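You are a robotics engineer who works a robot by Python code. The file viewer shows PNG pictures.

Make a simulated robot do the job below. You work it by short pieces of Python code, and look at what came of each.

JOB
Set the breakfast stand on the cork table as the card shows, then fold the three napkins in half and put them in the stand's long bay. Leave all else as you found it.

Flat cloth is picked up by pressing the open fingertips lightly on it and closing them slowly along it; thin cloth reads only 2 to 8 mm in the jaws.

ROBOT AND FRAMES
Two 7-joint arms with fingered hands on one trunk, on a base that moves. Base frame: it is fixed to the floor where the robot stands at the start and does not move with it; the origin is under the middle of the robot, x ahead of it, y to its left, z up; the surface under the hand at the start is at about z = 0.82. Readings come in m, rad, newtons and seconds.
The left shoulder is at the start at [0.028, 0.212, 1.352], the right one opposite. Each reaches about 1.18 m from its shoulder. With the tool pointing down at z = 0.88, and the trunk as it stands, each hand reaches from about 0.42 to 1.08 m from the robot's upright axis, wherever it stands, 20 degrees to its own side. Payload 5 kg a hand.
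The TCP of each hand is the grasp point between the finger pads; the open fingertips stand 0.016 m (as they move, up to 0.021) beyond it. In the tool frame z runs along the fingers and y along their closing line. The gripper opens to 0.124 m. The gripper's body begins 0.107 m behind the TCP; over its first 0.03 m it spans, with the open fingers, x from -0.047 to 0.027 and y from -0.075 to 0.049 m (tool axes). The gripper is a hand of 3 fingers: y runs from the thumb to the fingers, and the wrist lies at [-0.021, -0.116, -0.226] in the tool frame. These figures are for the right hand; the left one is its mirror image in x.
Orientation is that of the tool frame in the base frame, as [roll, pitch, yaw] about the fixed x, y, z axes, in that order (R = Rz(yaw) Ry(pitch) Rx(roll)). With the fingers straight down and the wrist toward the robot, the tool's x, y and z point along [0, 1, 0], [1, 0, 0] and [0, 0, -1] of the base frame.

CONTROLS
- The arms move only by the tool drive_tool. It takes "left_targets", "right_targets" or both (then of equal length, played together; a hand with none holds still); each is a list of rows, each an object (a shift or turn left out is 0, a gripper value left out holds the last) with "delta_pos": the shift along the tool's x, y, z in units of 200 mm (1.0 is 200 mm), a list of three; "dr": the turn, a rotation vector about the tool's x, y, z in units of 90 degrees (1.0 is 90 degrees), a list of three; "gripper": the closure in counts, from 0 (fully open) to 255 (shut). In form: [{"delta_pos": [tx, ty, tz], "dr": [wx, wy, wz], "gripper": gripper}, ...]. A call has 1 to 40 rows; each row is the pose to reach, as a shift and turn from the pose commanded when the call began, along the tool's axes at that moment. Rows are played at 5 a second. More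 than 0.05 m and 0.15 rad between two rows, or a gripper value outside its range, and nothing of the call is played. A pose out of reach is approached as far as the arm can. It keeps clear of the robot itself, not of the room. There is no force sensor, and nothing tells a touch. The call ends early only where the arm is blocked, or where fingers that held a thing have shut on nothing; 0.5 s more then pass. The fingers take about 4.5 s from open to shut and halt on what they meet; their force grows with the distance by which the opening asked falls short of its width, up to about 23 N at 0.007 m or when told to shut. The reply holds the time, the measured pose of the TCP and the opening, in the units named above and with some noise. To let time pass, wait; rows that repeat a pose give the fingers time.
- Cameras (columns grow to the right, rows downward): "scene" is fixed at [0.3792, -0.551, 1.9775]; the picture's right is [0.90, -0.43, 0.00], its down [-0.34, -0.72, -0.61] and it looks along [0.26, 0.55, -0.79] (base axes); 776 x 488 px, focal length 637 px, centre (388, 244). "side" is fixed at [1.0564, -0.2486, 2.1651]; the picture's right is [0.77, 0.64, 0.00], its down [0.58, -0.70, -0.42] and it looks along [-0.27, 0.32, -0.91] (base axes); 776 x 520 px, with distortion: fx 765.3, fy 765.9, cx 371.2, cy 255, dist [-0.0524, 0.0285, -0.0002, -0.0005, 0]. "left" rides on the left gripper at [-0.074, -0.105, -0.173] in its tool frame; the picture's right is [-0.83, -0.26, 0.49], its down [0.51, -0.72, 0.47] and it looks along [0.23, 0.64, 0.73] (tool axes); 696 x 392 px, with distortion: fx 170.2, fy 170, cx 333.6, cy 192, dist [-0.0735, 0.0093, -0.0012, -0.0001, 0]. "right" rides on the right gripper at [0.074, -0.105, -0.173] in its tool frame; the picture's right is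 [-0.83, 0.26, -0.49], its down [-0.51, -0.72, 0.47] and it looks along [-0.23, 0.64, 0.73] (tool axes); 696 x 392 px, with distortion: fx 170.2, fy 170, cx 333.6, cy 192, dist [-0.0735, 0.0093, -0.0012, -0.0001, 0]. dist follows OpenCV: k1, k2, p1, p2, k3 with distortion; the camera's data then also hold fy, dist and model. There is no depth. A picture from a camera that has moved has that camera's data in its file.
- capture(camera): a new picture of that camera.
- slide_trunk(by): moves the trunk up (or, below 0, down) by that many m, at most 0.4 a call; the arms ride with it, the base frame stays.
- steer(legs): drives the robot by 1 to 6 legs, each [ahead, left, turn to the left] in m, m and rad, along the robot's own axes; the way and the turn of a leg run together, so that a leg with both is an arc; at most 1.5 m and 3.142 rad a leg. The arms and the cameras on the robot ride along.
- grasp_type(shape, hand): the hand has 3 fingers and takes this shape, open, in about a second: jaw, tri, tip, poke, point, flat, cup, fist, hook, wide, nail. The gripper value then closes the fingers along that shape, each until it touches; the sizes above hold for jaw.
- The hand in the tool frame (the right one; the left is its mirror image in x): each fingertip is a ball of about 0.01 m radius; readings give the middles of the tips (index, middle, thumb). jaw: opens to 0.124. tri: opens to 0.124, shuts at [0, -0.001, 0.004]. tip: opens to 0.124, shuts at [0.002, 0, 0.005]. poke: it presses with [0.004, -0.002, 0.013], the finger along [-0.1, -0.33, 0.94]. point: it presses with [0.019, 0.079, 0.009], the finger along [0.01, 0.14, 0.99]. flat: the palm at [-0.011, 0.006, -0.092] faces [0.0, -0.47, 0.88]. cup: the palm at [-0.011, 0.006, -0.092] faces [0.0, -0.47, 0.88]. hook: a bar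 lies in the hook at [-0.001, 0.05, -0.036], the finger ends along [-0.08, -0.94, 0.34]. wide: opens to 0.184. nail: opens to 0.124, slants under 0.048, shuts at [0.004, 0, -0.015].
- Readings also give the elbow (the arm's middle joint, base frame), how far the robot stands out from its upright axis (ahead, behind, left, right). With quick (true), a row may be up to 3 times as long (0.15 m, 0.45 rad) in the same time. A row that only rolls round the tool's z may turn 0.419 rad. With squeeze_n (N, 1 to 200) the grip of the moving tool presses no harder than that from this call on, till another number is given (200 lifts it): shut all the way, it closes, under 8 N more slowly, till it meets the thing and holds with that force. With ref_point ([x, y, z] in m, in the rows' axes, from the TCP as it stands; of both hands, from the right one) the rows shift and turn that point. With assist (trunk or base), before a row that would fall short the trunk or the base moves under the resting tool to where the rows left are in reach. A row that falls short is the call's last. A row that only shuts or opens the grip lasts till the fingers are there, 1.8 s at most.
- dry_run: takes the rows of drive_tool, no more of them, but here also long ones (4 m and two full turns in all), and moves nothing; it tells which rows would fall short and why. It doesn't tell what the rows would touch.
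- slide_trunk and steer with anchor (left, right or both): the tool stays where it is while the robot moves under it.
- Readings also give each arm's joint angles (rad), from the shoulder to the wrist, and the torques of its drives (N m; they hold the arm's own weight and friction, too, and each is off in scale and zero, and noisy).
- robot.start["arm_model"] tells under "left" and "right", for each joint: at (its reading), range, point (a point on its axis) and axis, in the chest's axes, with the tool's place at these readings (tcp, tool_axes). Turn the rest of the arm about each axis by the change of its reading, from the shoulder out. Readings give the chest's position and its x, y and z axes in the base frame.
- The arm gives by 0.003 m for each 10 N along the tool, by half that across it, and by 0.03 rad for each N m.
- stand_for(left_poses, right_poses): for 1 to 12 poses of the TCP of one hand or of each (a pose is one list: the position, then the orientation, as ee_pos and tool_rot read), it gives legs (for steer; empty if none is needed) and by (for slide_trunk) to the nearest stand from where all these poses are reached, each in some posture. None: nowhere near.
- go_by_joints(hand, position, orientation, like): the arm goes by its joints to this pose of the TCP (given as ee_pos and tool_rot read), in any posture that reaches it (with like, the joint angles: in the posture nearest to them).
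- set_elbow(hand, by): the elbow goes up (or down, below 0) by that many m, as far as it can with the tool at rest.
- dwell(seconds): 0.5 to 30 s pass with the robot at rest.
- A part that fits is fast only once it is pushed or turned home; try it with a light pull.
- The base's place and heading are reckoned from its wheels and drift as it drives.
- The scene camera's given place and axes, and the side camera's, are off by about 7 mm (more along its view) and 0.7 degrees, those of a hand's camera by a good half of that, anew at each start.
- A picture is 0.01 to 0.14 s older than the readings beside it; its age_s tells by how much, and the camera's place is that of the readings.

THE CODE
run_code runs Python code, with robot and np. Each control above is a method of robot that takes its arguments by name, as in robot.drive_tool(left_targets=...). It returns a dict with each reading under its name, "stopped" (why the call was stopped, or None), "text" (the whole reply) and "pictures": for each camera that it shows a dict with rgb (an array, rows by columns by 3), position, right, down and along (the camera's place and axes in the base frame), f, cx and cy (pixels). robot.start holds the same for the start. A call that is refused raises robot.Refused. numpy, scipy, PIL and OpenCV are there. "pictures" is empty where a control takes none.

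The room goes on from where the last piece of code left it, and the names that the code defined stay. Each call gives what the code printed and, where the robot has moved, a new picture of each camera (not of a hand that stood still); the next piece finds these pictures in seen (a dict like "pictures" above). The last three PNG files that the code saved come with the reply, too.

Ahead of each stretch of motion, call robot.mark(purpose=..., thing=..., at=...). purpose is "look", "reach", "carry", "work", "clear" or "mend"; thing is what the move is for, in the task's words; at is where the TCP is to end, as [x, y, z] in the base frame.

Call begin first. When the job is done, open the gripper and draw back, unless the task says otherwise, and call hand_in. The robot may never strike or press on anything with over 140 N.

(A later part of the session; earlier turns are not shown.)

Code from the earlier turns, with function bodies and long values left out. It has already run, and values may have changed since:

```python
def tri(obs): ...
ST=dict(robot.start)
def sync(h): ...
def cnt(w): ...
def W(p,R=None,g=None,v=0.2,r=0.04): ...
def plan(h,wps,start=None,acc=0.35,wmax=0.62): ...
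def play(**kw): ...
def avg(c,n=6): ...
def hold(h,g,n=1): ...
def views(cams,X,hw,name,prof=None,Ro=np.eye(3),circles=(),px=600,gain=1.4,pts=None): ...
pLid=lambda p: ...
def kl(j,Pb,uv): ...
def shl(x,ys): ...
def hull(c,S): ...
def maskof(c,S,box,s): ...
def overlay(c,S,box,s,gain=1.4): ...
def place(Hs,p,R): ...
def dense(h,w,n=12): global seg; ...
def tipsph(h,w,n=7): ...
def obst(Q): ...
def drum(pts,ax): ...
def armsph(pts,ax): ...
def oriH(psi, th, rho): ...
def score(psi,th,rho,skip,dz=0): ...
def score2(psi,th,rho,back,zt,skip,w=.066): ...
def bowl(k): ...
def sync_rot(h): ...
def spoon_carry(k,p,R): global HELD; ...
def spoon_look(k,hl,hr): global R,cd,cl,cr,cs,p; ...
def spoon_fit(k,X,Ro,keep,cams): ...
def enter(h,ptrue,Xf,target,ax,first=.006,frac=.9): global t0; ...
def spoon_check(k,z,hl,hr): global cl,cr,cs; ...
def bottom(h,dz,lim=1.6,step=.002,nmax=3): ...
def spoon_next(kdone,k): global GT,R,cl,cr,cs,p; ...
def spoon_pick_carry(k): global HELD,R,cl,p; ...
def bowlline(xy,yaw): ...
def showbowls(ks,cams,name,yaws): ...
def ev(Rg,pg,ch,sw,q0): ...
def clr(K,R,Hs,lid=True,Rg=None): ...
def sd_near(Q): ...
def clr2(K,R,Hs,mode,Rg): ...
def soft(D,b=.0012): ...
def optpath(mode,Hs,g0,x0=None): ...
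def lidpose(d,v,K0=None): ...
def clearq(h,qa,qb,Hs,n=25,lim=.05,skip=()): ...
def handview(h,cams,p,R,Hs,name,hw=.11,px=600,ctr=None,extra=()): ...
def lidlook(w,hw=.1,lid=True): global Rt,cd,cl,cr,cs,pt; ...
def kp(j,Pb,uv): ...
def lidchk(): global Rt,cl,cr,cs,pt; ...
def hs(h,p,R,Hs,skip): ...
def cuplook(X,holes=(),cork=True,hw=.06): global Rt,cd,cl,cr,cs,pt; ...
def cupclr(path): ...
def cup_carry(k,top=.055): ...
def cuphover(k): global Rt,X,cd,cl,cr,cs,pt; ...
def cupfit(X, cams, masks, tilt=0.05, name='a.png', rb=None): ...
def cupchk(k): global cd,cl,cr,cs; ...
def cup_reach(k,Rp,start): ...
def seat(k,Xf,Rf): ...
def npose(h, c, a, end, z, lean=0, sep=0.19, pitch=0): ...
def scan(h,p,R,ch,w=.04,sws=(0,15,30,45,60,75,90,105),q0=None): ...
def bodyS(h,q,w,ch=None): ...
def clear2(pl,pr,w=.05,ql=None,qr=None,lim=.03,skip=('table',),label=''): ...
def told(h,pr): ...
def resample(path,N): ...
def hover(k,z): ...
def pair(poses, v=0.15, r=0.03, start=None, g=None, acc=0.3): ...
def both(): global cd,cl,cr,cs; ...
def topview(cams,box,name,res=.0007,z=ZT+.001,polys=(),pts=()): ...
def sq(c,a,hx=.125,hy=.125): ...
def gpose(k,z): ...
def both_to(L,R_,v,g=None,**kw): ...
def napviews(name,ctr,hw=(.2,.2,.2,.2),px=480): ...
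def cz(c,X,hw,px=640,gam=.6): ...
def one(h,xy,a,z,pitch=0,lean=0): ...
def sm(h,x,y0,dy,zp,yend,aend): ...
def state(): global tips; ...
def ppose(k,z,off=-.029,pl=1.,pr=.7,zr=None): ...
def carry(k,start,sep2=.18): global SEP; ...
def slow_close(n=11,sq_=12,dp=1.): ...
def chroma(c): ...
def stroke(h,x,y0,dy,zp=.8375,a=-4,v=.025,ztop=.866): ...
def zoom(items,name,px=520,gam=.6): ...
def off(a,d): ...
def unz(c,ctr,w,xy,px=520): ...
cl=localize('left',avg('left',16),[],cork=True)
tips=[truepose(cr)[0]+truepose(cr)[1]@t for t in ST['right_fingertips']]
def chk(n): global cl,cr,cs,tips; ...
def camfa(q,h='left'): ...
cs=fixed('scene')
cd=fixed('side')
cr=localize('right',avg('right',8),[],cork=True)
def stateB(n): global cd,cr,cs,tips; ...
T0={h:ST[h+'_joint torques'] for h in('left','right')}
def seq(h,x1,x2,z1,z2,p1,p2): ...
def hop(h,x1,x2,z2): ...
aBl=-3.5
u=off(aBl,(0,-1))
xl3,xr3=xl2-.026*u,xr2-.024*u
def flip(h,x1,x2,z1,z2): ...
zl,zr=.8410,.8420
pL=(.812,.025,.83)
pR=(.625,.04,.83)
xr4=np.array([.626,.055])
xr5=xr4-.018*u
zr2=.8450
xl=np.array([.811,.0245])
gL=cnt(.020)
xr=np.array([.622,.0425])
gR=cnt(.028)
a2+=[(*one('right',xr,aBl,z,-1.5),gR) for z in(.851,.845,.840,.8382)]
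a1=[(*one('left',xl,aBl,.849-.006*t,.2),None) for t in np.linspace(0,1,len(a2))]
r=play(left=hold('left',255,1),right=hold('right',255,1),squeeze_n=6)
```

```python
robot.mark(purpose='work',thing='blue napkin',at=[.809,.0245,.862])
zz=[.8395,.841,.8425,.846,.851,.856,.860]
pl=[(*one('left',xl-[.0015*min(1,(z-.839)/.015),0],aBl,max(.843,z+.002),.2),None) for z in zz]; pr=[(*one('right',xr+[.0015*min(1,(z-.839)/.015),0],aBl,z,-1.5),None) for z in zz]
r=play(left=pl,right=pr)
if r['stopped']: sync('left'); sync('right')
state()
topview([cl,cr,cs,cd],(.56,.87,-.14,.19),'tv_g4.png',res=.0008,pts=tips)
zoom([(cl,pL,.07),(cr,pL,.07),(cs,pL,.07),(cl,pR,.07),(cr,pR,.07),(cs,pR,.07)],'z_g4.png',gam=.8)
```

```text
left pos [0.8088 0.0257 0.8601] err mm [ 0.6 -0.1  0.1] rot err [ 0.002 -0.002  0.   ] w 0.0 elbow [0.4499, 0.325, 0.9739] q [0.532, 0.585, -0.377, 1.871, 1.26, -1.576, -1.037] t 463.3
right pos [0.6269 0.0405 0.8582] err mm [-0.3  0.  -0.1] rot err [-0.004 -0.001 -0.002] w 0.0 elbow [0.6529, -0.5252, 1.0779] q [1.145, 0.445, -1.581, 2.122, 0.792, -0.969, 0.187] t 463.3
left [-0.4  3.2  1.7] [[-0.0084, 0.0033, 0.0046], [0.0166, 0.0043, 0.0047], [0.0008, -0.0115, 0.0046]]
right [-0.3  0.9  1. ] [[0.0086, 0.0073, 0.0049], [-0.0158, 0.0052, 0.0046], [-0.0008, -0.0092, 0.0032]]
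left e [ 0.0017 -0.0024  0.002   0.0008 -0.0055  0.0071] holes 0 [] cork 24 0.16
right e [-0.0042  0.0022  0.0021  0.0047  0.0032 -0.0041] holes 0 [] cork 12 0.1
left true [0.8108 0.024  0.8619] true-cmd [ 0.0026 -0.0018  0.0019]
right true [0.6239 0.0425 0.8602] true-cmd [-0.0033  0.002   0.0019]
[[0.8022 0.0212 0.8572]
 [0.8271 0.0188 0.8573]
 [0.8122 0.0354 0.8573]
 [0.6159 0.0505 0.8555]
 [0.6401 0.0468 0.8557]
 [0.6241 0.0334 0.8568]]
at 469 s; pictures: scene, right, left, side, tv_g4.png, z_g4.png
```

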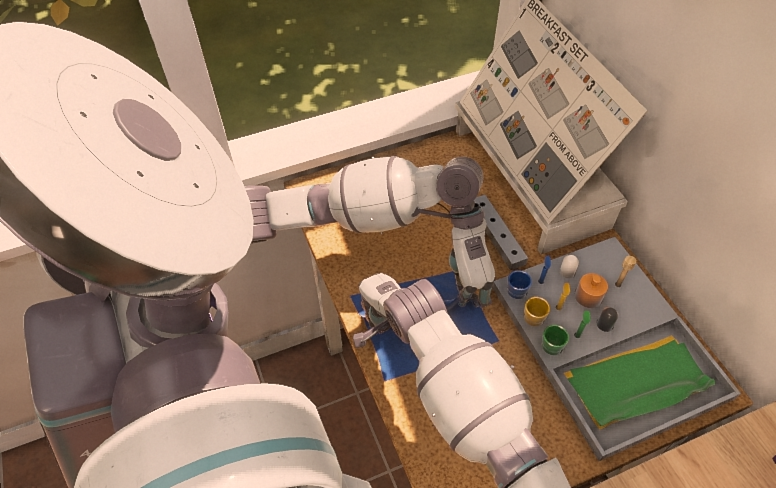

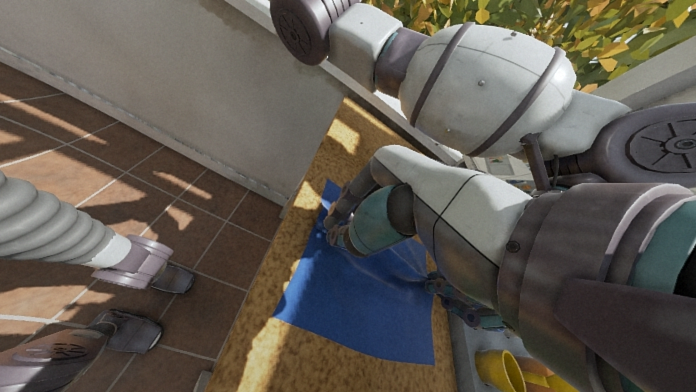

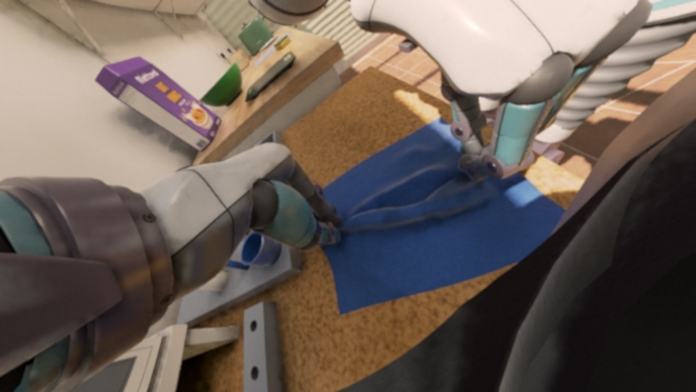

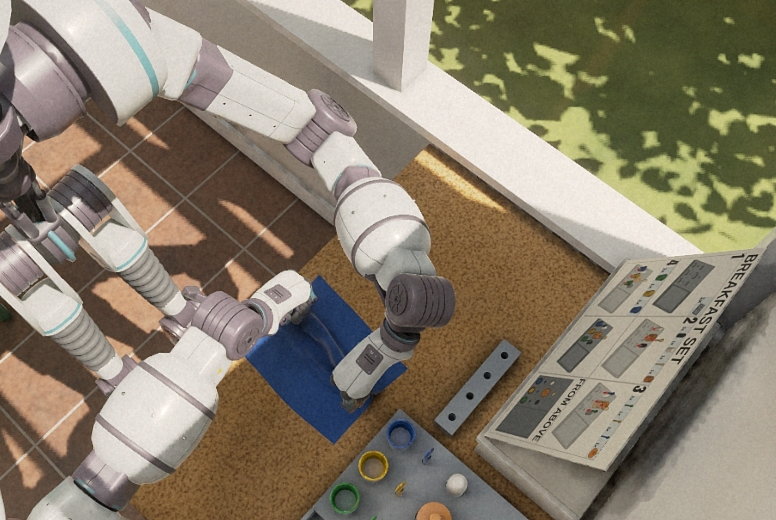

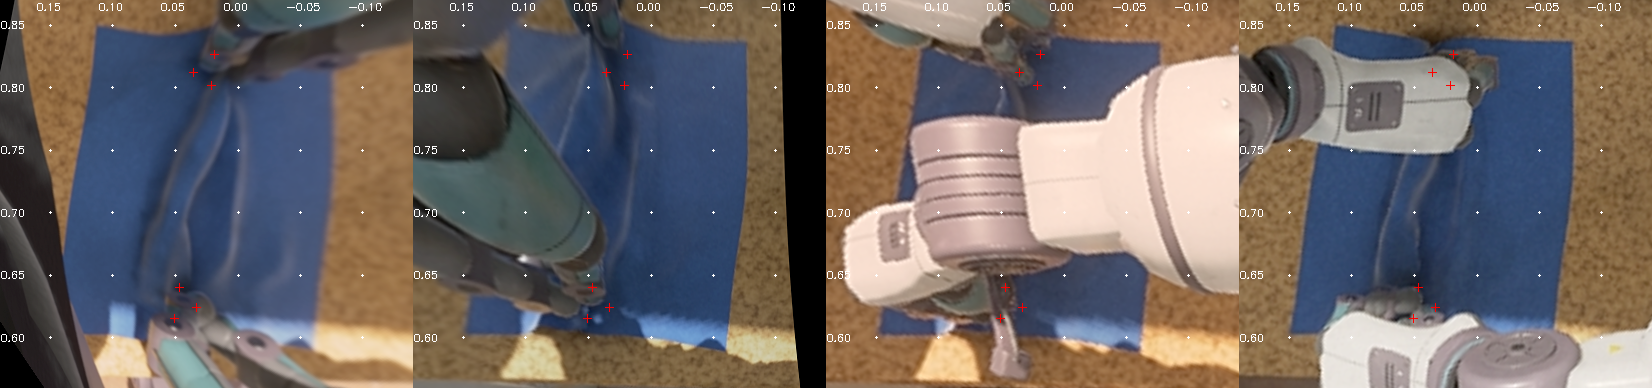

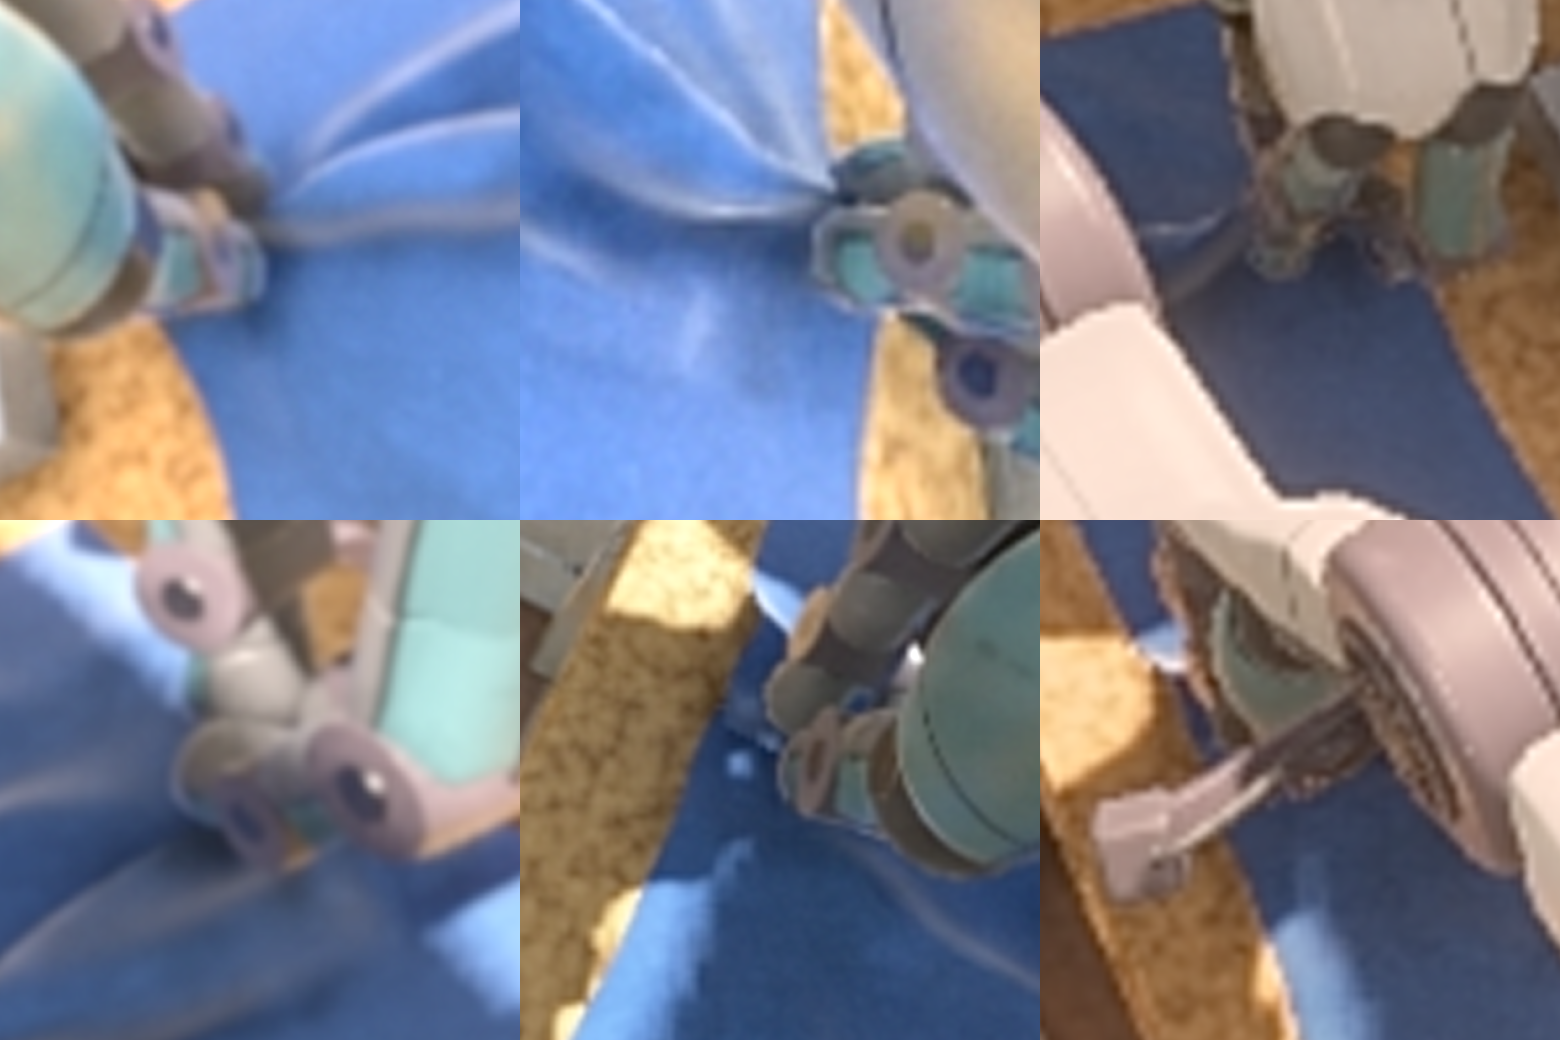

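```python
robot.mark(purpose='mend',thing='blue napkin',at=[.615,.045,.838])
gR=cnt(.042)
r=play(right=[(*one('right',xr+[0,.003],aBl,.862,0),gR)]*9)
T0['right']=ST['right_joint torques']
state()
topview([cl,cr,cs,cd],(.57,.72,-.03,.13),'tv_g5.png',res=.0004,pts=tips[3:],z=.83)
c1=dict(cl); c1['rgb']=avg('left',32)['rgb']; c2=dict(cr); c2['rgb']=avg('right',32)['rgb']
zoom([(c1,pR,.06),(c2,pR,.06),(cs,pR,.06),(cd,pR,.06)],'z_g5.png',gam=.7,px=600)
```

```text
right pos [0.626  0.0438 0.8608] err mm [0.3 0.3 0.5] rot err [-0.002  0.    -0.002] w 0.0399 elbow [0.6582, -0.5153, 1.0788] q [1.154, 0.424, -1.583, 2.117, 0.799, -1.002, 0.201] t 471.1
left [-0.4  2.5  1.1] [[-0.0084, 0.0033, 0.0046], [0.0166, 0.0043, 0.0047], [0.0015, -0.0105, 0.0058]]
right [-0. -0. -0.] [[0.0078, 0.0298, 0.0037], [-0.0163, 0.0303, 0.0053], [-0.0003, -0.0312, 0.0034]]
left e [ 0.0013 -0.0021  0.0025  0.0002 -0.0048  0.0044] holes 0 [] cork 25 0.21
right e [-0.004   0.0022  0.0015  0.0038  0.0022 -0.0043] holes 0 [] cork 12 0.19
left true [0.8103 0.0244 0.8623] true-cmd [ 0.0021 -0.0014  0.0023]
right true [0.623  0.0459 0.8623] true-cmd [-0.0027  0.0024  0.002 ]
[[0.8018 0.0215 0.8576]
 [0.8267 0.0191 0.8577]
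 [0.8125 0.0347 0.8565]
 [0.6172 0.0762 0.8586]
 [0.6412 0.0751 0.857 ]
 [0.6212 0.0148 0.8588]]
at 471 s; pictures: scene, right, side, tv_g5.png, z_g5.png
```

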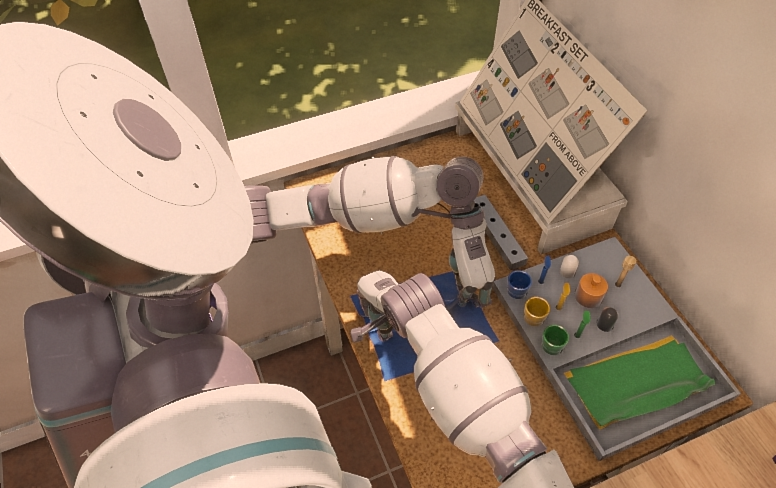

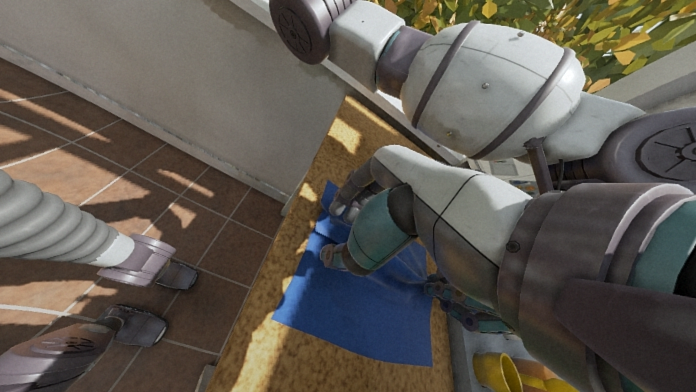

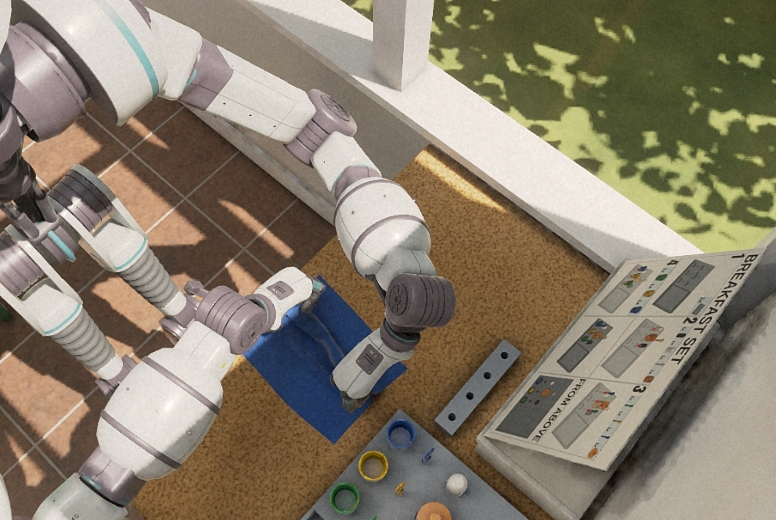

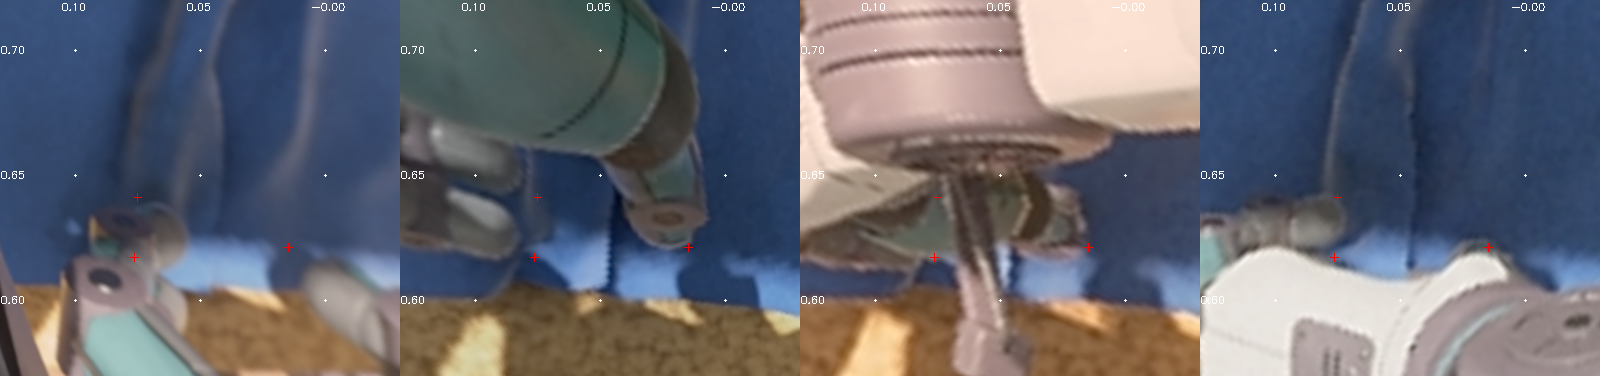

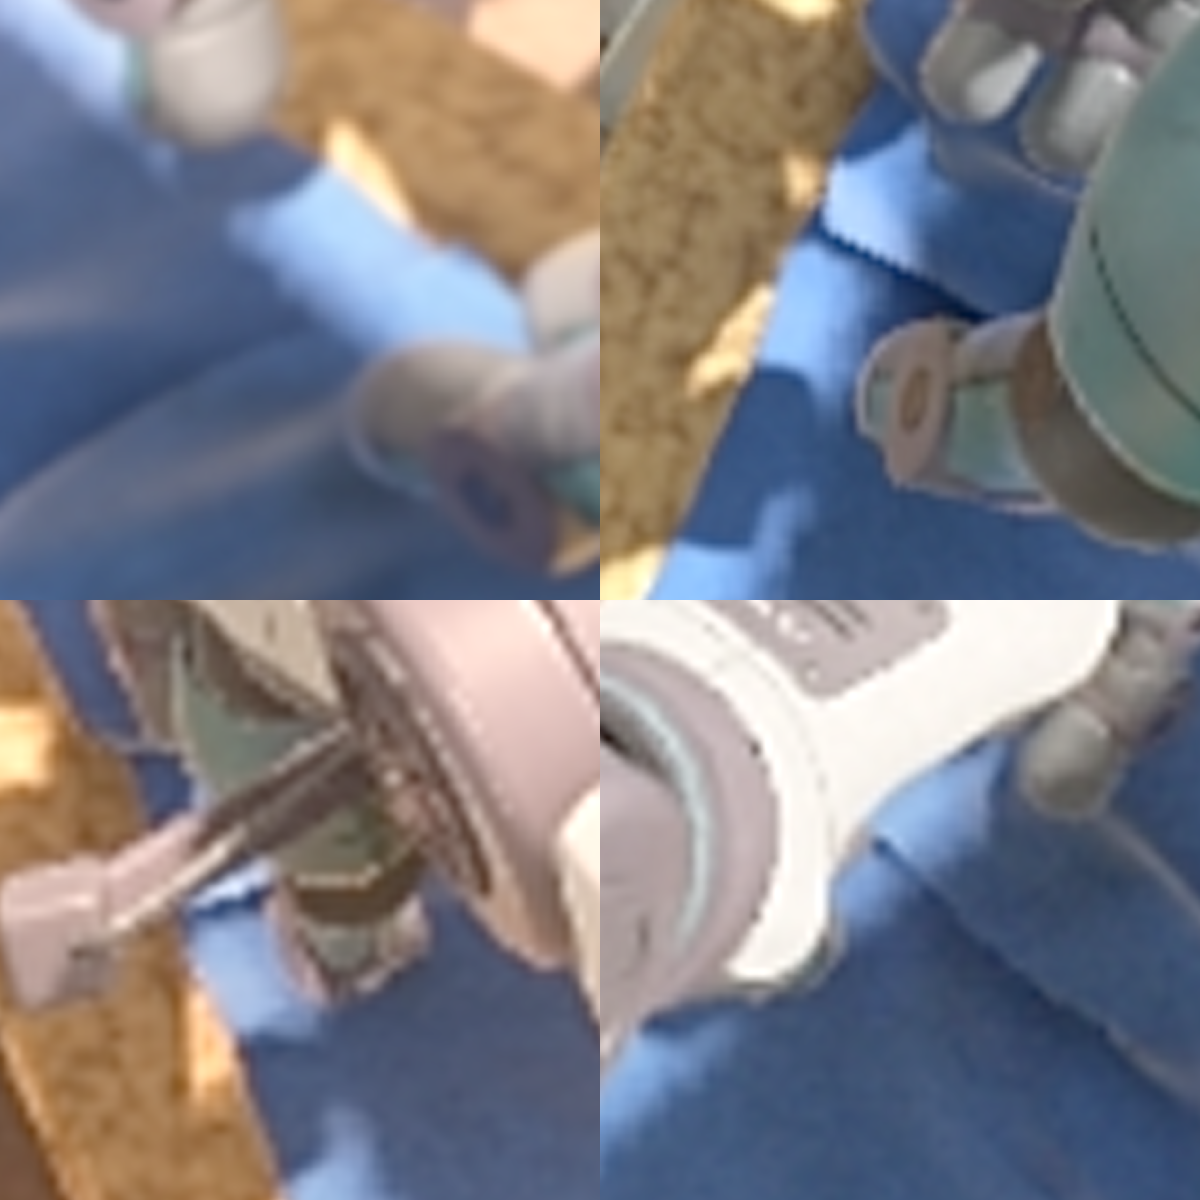

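```python
state()
napviews('c1_nap.png',(0.70,0.04,0.824))
zoom([(cr,(0.625,0.045,0.826),0.07),(cl,(0.66,0.04,0.826),0.12),(cs,(0.64,0.04,0.826),0.13)],'c1_zoom.png')
print(tips)
```

```text
left [-0.4  2.5  1.1] [[-0.0084, 0.0033, 0.0046], [0.0166, 0.0043, 0.0047], [0.0015, -0.0105, 0.0058]]
right [-0. -0. -0.] [[0.0078, 0.0298, 0.0037], [-0.0163, 0.0303, 0.0053], [-0.0003, -0.0312, 0.0034]]
left e [ 0.0013 -0.0021  0.0025  0.0002 -0.0049  0.0045] holes 0 [] cork 25 0.17
right e [-0.0041  0.0023  0.0015  0.0038  0.0022 -0.0044] holes 0 [] cork 13 0.17
left true [0.8103 0.0243 0.8622] true-cmd [ 0.0021 -0.0015  0.0022]
right true [0.6229 0.046  0.8623] true-cmd [-0.0028  0.0025  0.002 ]
[[0.8018 0.0215 0.8576]
 [0.8267 0.0191 0.8577]
 [0.8125 0.0347 0.8564]
 [0.6171 0.0762 0.8586]
 [0.6412 0.0751 0.857 ]
 [0.6211 0.0148 0.8589]]
[array([0.8018, 0.0215, 0.8576]), array([0.8267, 0.0191, 0.8577]), array([0.8125, 0.0347, 0.8564]), array([0.6171, 0.0762, 0.8586]), array([0.6412, 0.0751, 0.857 ]), array([0.6211, 0.0148, 0.8589])]
at 471 s; pictures: c1_nap.png, c1_zoom.png
```

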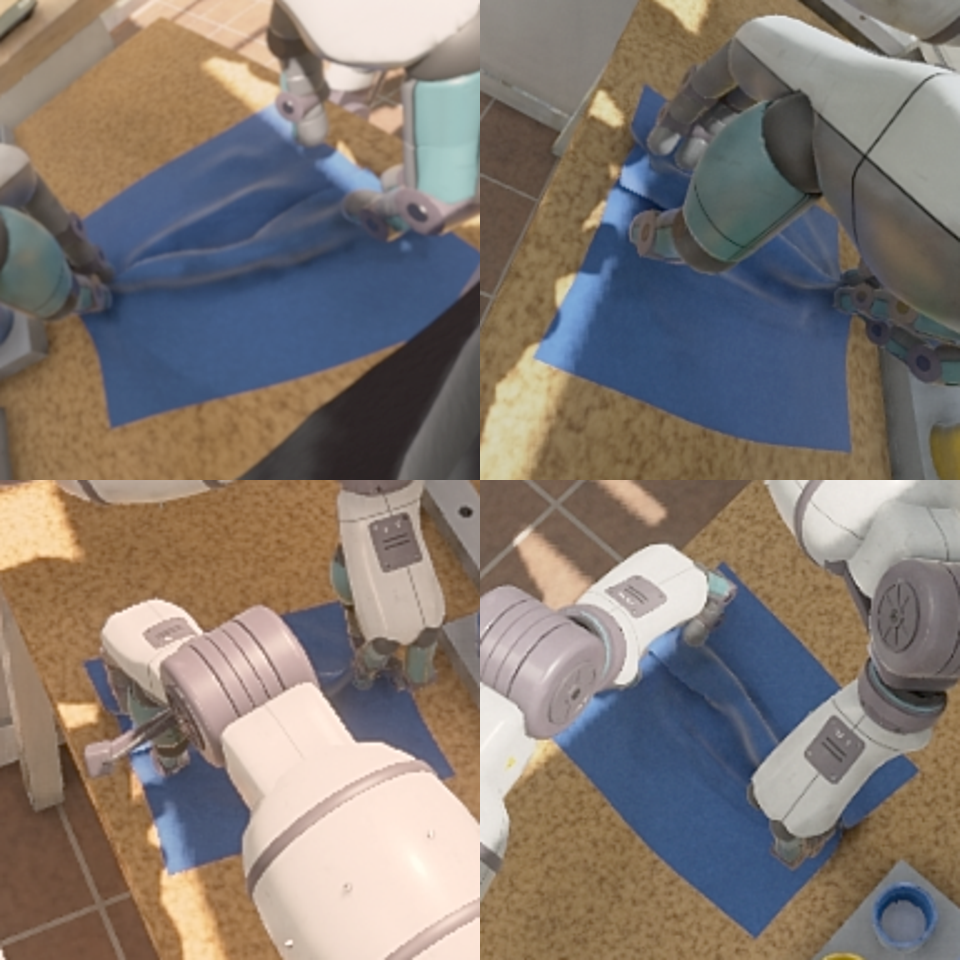

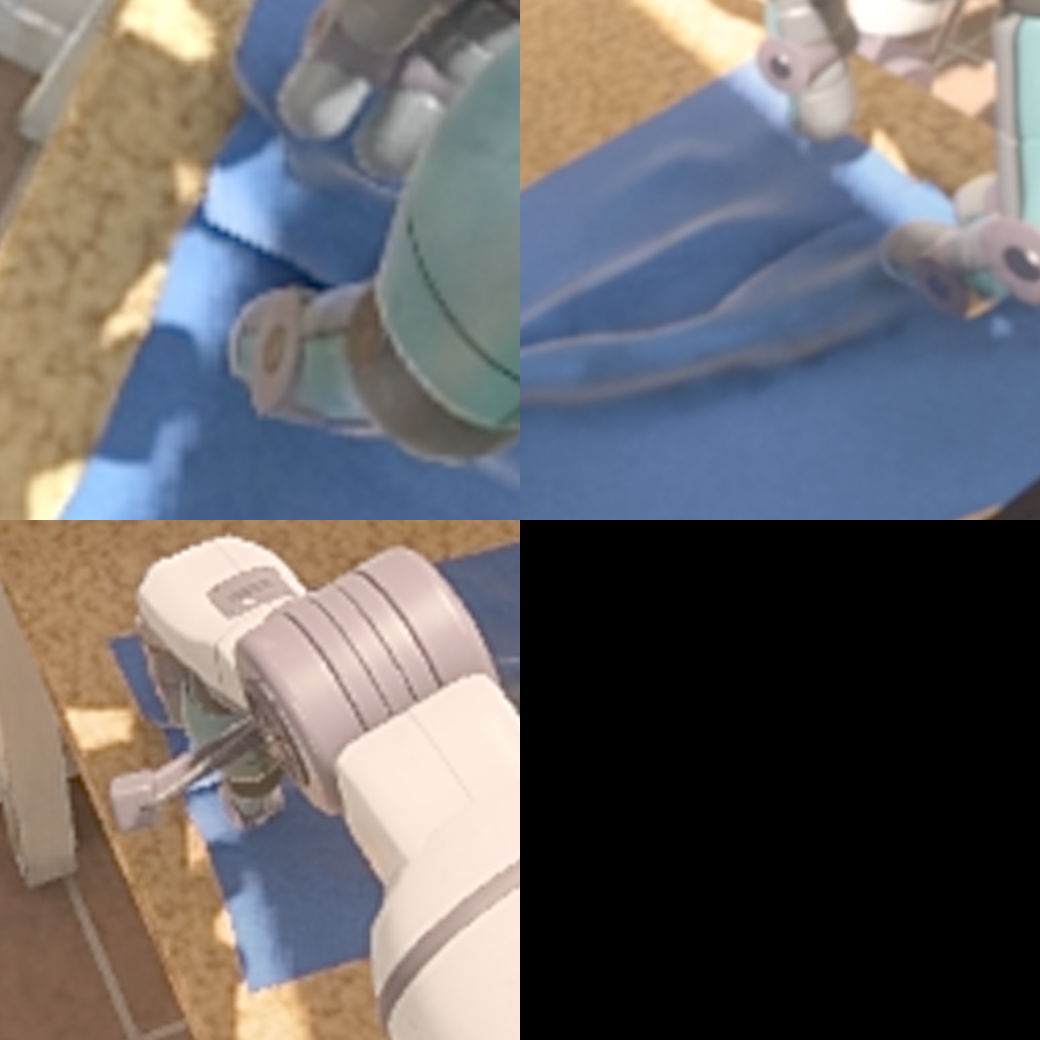

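```python
u=np.array(off(aBl,(0,-1)))[:2]
t0=np.array([0.6235,0.027])   # thumb contact
c0=t0-0.036*u
c1=c0+0.043*u
robot.mark(purpose='mend',thing='blue napkin',at=[*c1,0.842])
w=[W(*one('right',c0,aBl,0.850,-6),g=cnt(0.05),v=0.06,r=0.004),
   W(*one('right',c0,aBl,0.842,-6),v=0.03,r=0.001),
   W(*one('right',c1,aBl,0.842,-6),v=0.035,r=0.001)]
pr=plan('right',w)
print(len(pr))
r=play(right=pr)
state()
napviews('c2_nap.png',(0.70,0.03,0.824))
zoom([(cr,(0.625,0.03,0.826),0.09),(cl,(0.66,0.03,0.826),0.13)],'c2_zoom.png')
```

```text
11
right pos [0.627  0.0187 0.8414] err mm [0.2 0.7 1.1] rot err [-0.004 -0.002  0.   ] w 0.0505 elbow [0.6289, -0.5629, 1.0751] q [1.105, 0.532, -1.592, 2.135, 0.766, -0.836, 0.134] t 473.7
left [-0.3  2.8  2.2] [[-0.0084, 0.0033, 0.0046], [0.0166, 0.0043, 0.0047], [0.0015, -0.0105, 0.0058]]
right [1.9 1.9 4.8] [[0.008, 0.0352, 0.0057], [-0.0167, 0.0341, 0.0044], [-0.0002, -0.0354, 0.0022]]
left e [ 0.0017 -0.0024  0.002   0.0009 -0.0054  0.007 ] holes 0 [] cork 24 0.16
right e [-0.0047  0.0028  0.0019  0.0047  0.0021 -0.0057] holes 0 [] cork 14 0.18
left true [0.8106 0.0241 0.8618] true-cmd [ 0.0024 -0.0017  0.0018]
right true [0.6227 0.0212 0.8436] true-cmd [-0.0041  0.0031  0.0033]
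[[ 0.8021  0.0212  0.8572]
 [ 0.827   0.0189  0.8573]
 [ 0.8127  0.0345  0.8561]
 [ 0.6171  0.0572  0.8415]
 [ 0.6417  0.0543  0.8427]
 [ 0.6205 -0.0138  0.8379]]
at 477 s; pictures: scene, right, side, c2_nap.png, c2_zoom.png
```

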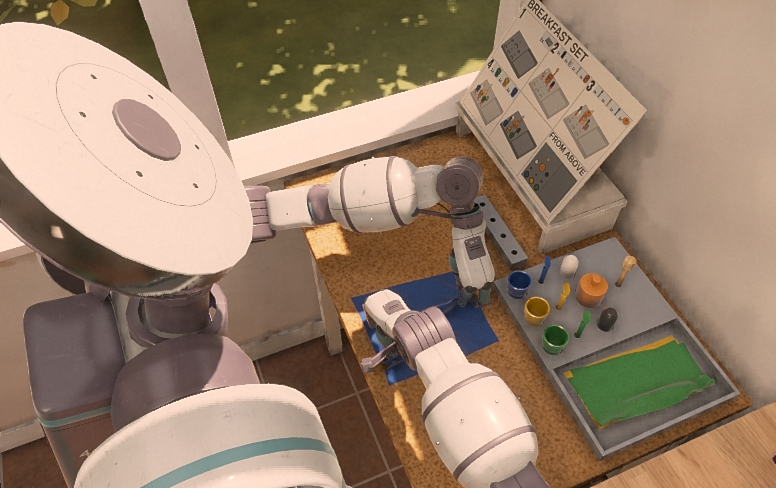

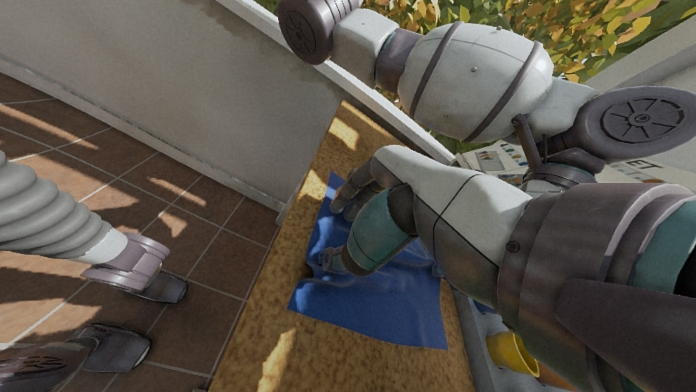

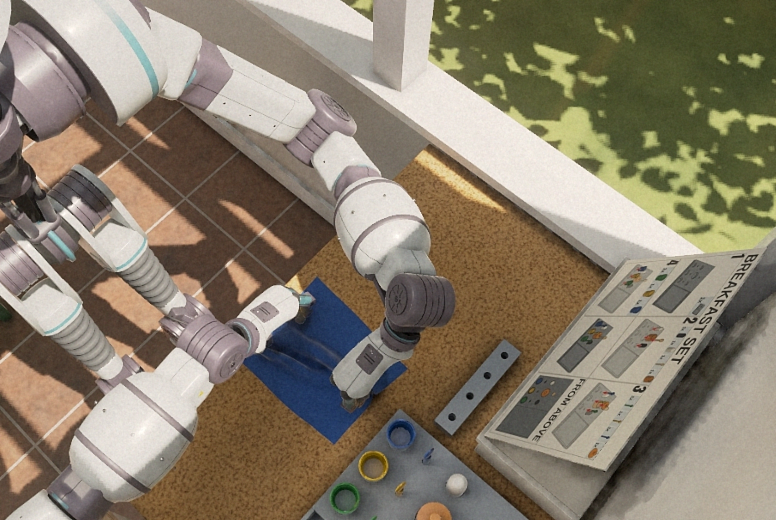

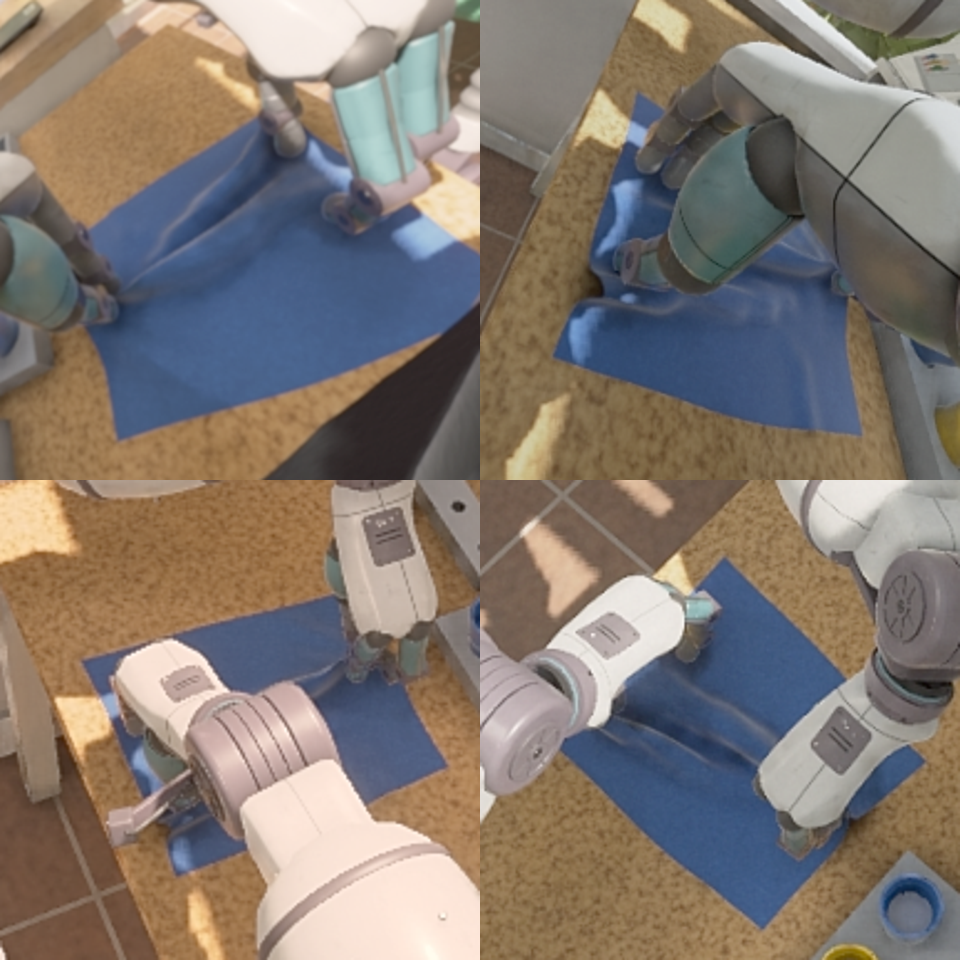

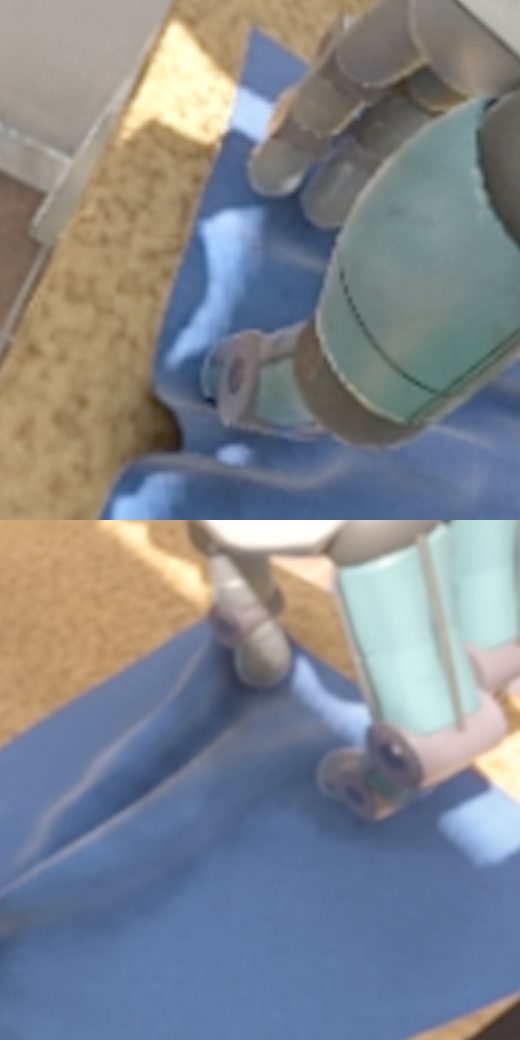

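```python
topview([cr,cs,cd,cl],(0.56,0.88,-0.13,0.19),'c2_top.png',res=0.0006,z=0.825,pts=[t[:2] for t in tips])
```

```text
at 477 s; pictures: none, as the robot has not moved
```

View /workdir/runs/start0/c2_top.png

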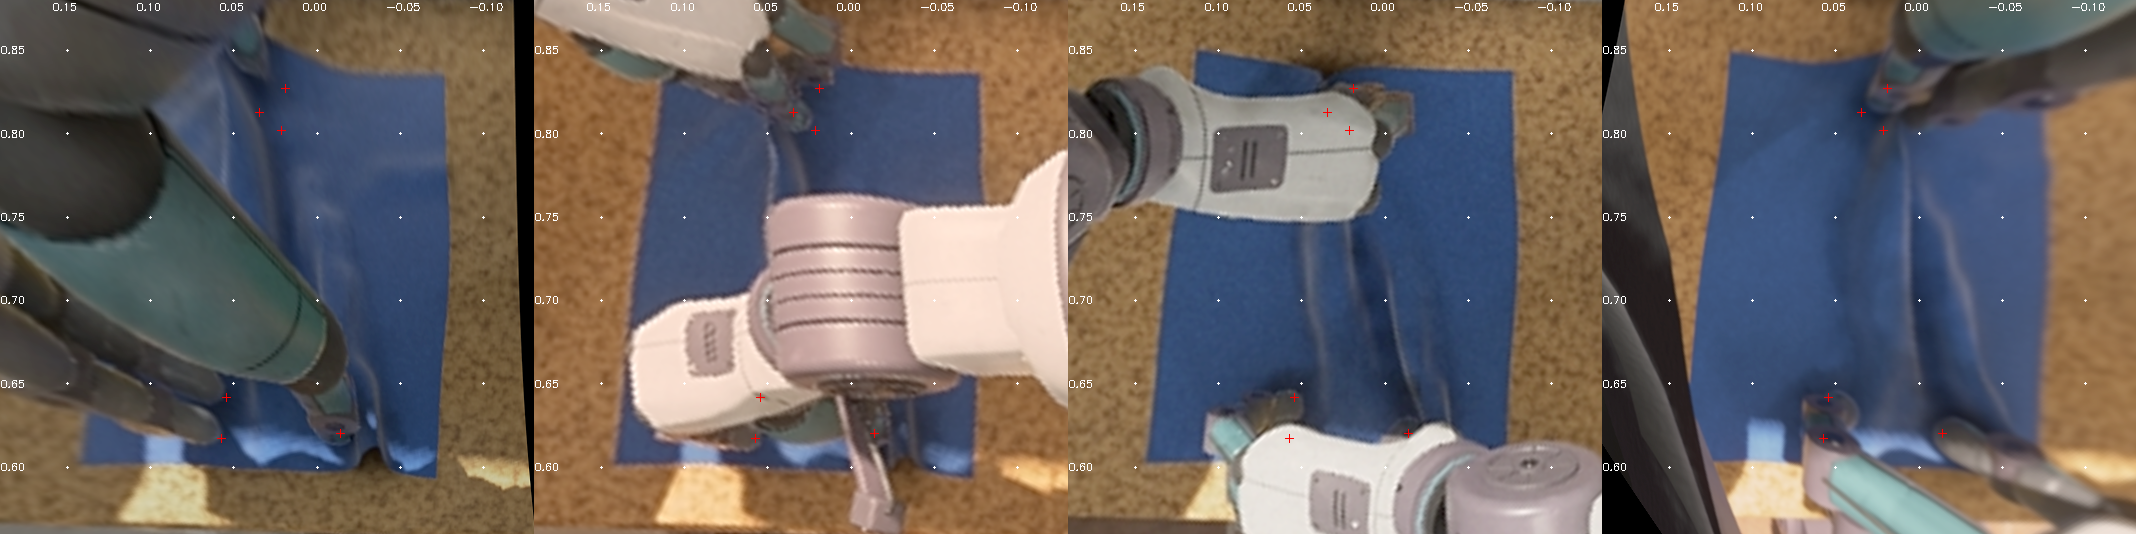

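```python
import os
c2=c1-0.052*u
robot.mark(purpose='reach',thing='blue napkin',at=[*c2,0.842])
pr=plan('right',[W(*one('right',c2,aBl,0.842,-6),v=0.035,r=0.001)])
r=play(right=pr)
state()
zoom([(cr,(0.625,0.055,0.83),0.07),(cl,(0.65,0.05,0.83),0.11)],'c3_zoom.png')
topview([cr,cs,cl],(0.56,0.88,-0.11,0.19),'c3_top.png',res=0.0006,z=0.825,pts=[t[:2] for t in tips])
```

```text
right pos [0.6295 0.0689 0.8413] err mm [-0.4 -1.   1. ] rot err [-0.008 -0.001  0.   ] w 0.0493 elbow [0.6439, -0.512, 1.0591] q [1.098, 0.417, -1.58, 2.063, 0.75, -0.88, 0.164] t 479.4
left [-0.4  2.7  0.8] [[-0.0084, 0.0033, 0.0046], [0.0166, 0.0043, 0.0047], [0.0015, -0.0105, 0.0058]]
right [ 0.4 -4.7  4.6] [[0.008, 0.0352, 0.0057], [-0.0167, 0.0341, 0.0044], [0.0006, -0.0356, 0.0025]]
left e [ 0.0013 -0.002   0.0025  0.0001 -0.0049  0.0035] holes 0 [] cork 26 0.13
right e [-0.0045  0.0021  0.0011  0.0024  0.0011 -0.004 ] holes 0 [] cork 5 0.18
left true [0.8098 0.0242 0.8629] true-cmd [ 0.0016 -0.0016  0.0029]
right true [0.6265 0.0715 0.8424] true-cmd [-0.0035  0.0015  0.0021]
[[0.8012 0.0214 0.8582]
 [0.8261 0.019  0.8583]
 [0.8119 0.0346 0.8571]
 [0.6208 0.1075 0.8401]
 [0.6454 0.1046 0.8413]
 [0.6236 0.0364 0.8365]]
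at 480 s; pictures: scene, right, side, c3_zoom.png, c3_top.png
```

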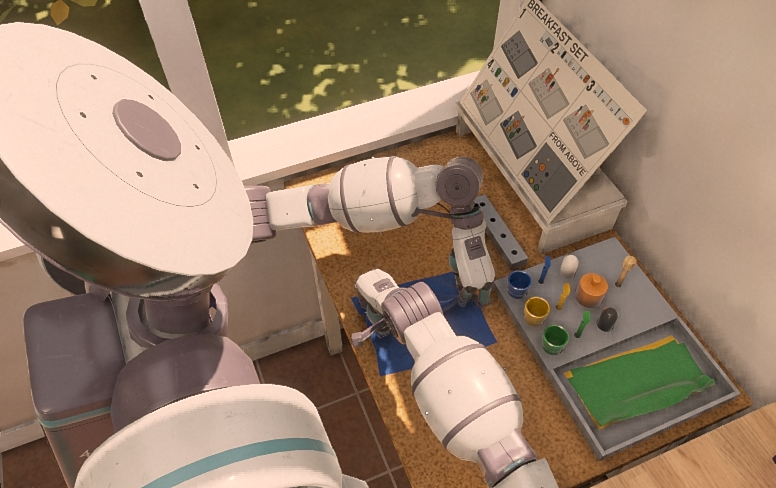

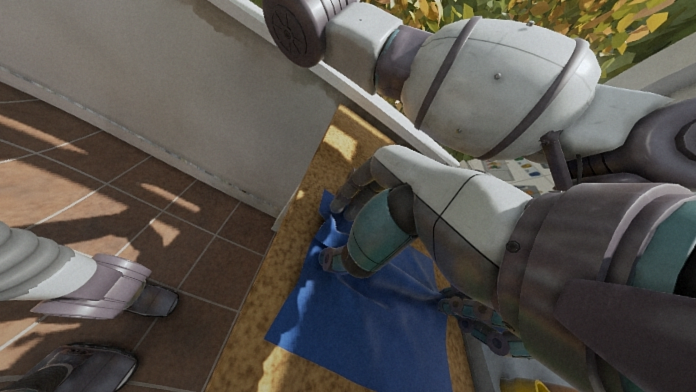

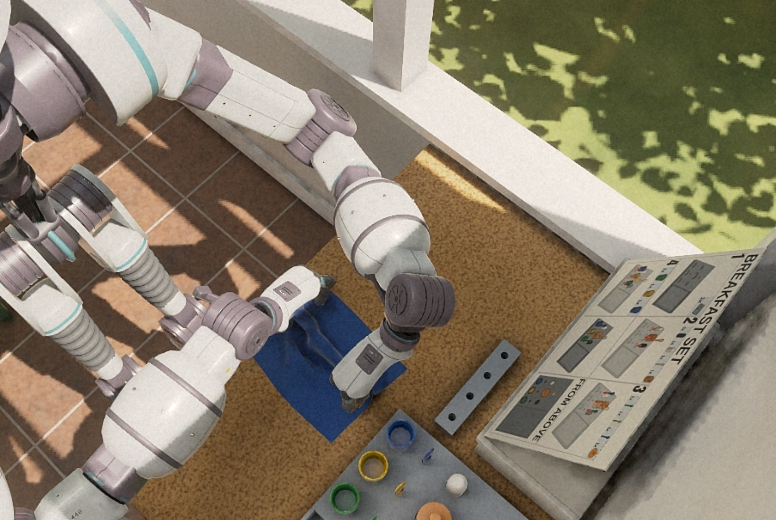

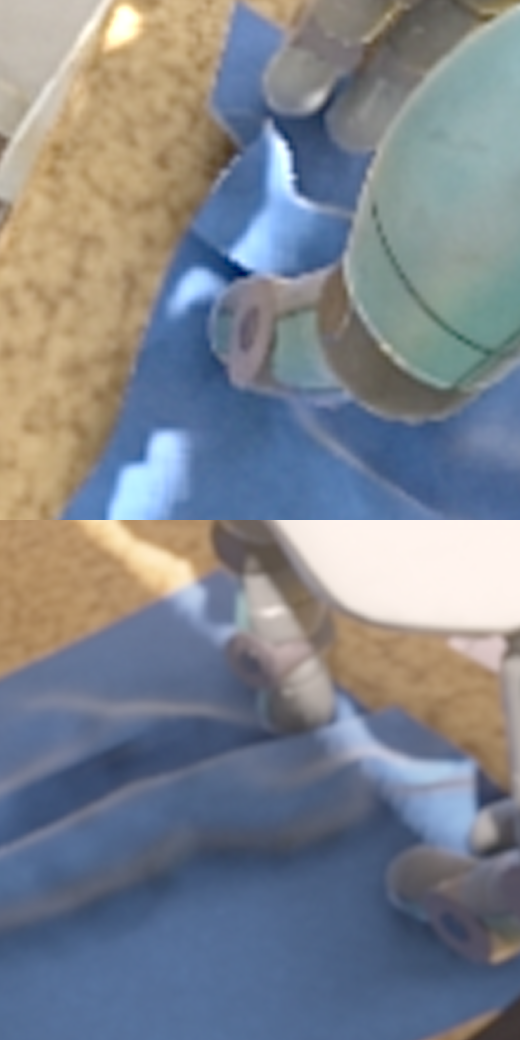

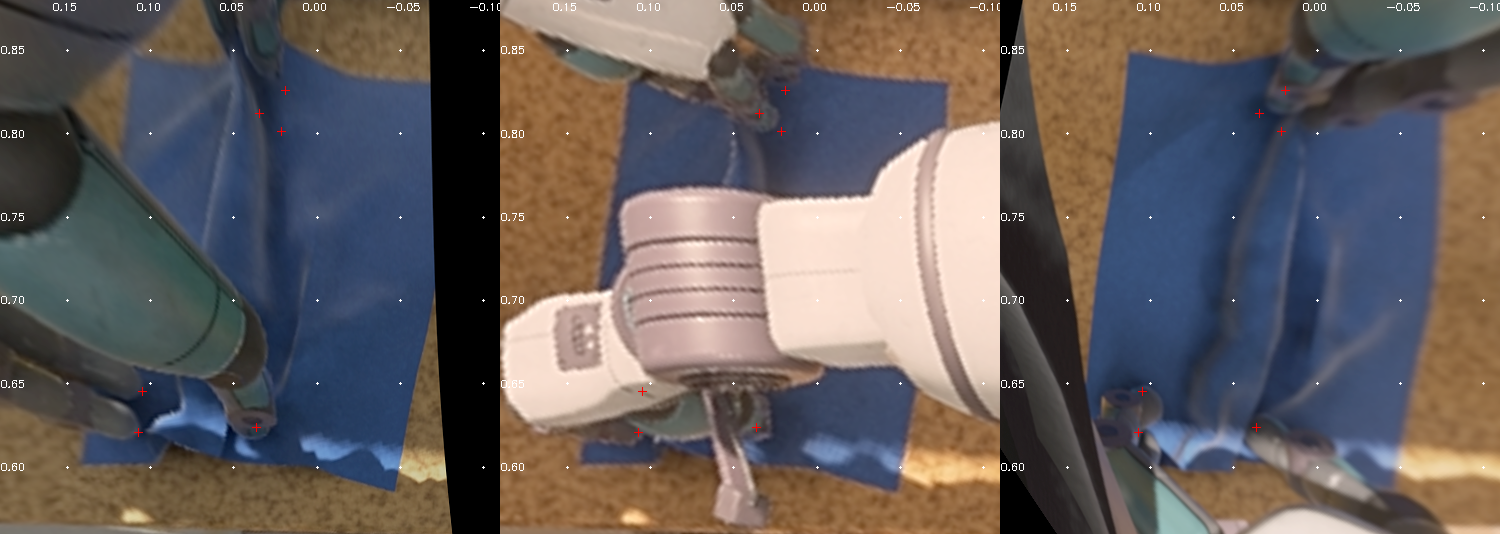

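```python
zoom([(cr,(0.612,0.066,0.832),0.045),(cl,(0.615,0.066,0.832),0.055)],'c3_zoom2.png',px=760)
print(cr.keys())
print(cr['position'],cl['position'])
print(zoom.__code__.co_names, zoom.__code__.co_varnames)
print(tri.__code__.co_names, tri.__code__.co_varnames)
```

```text
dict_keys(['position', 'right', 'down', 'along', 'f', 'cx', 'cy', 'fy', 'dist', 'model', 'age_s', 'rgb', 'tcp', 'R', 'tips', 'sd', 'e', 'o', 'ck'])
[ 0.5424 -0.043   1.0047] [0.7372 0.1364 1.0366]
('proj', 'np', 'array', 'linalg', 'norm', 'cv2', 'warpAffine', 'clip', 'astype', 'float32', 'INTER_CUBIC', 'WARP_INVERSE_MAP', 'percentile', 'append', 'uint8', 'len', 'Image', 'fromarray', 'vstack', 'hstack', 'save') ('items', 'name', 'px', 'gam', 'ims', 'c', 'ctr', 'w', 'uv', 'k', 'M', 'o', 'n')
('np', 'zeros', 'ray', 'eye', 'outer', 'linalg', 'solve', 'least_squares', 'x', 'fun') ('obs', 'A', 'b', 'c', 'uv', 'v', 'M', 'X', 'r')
at 480 s; pictures: c3_zoom2.png
```

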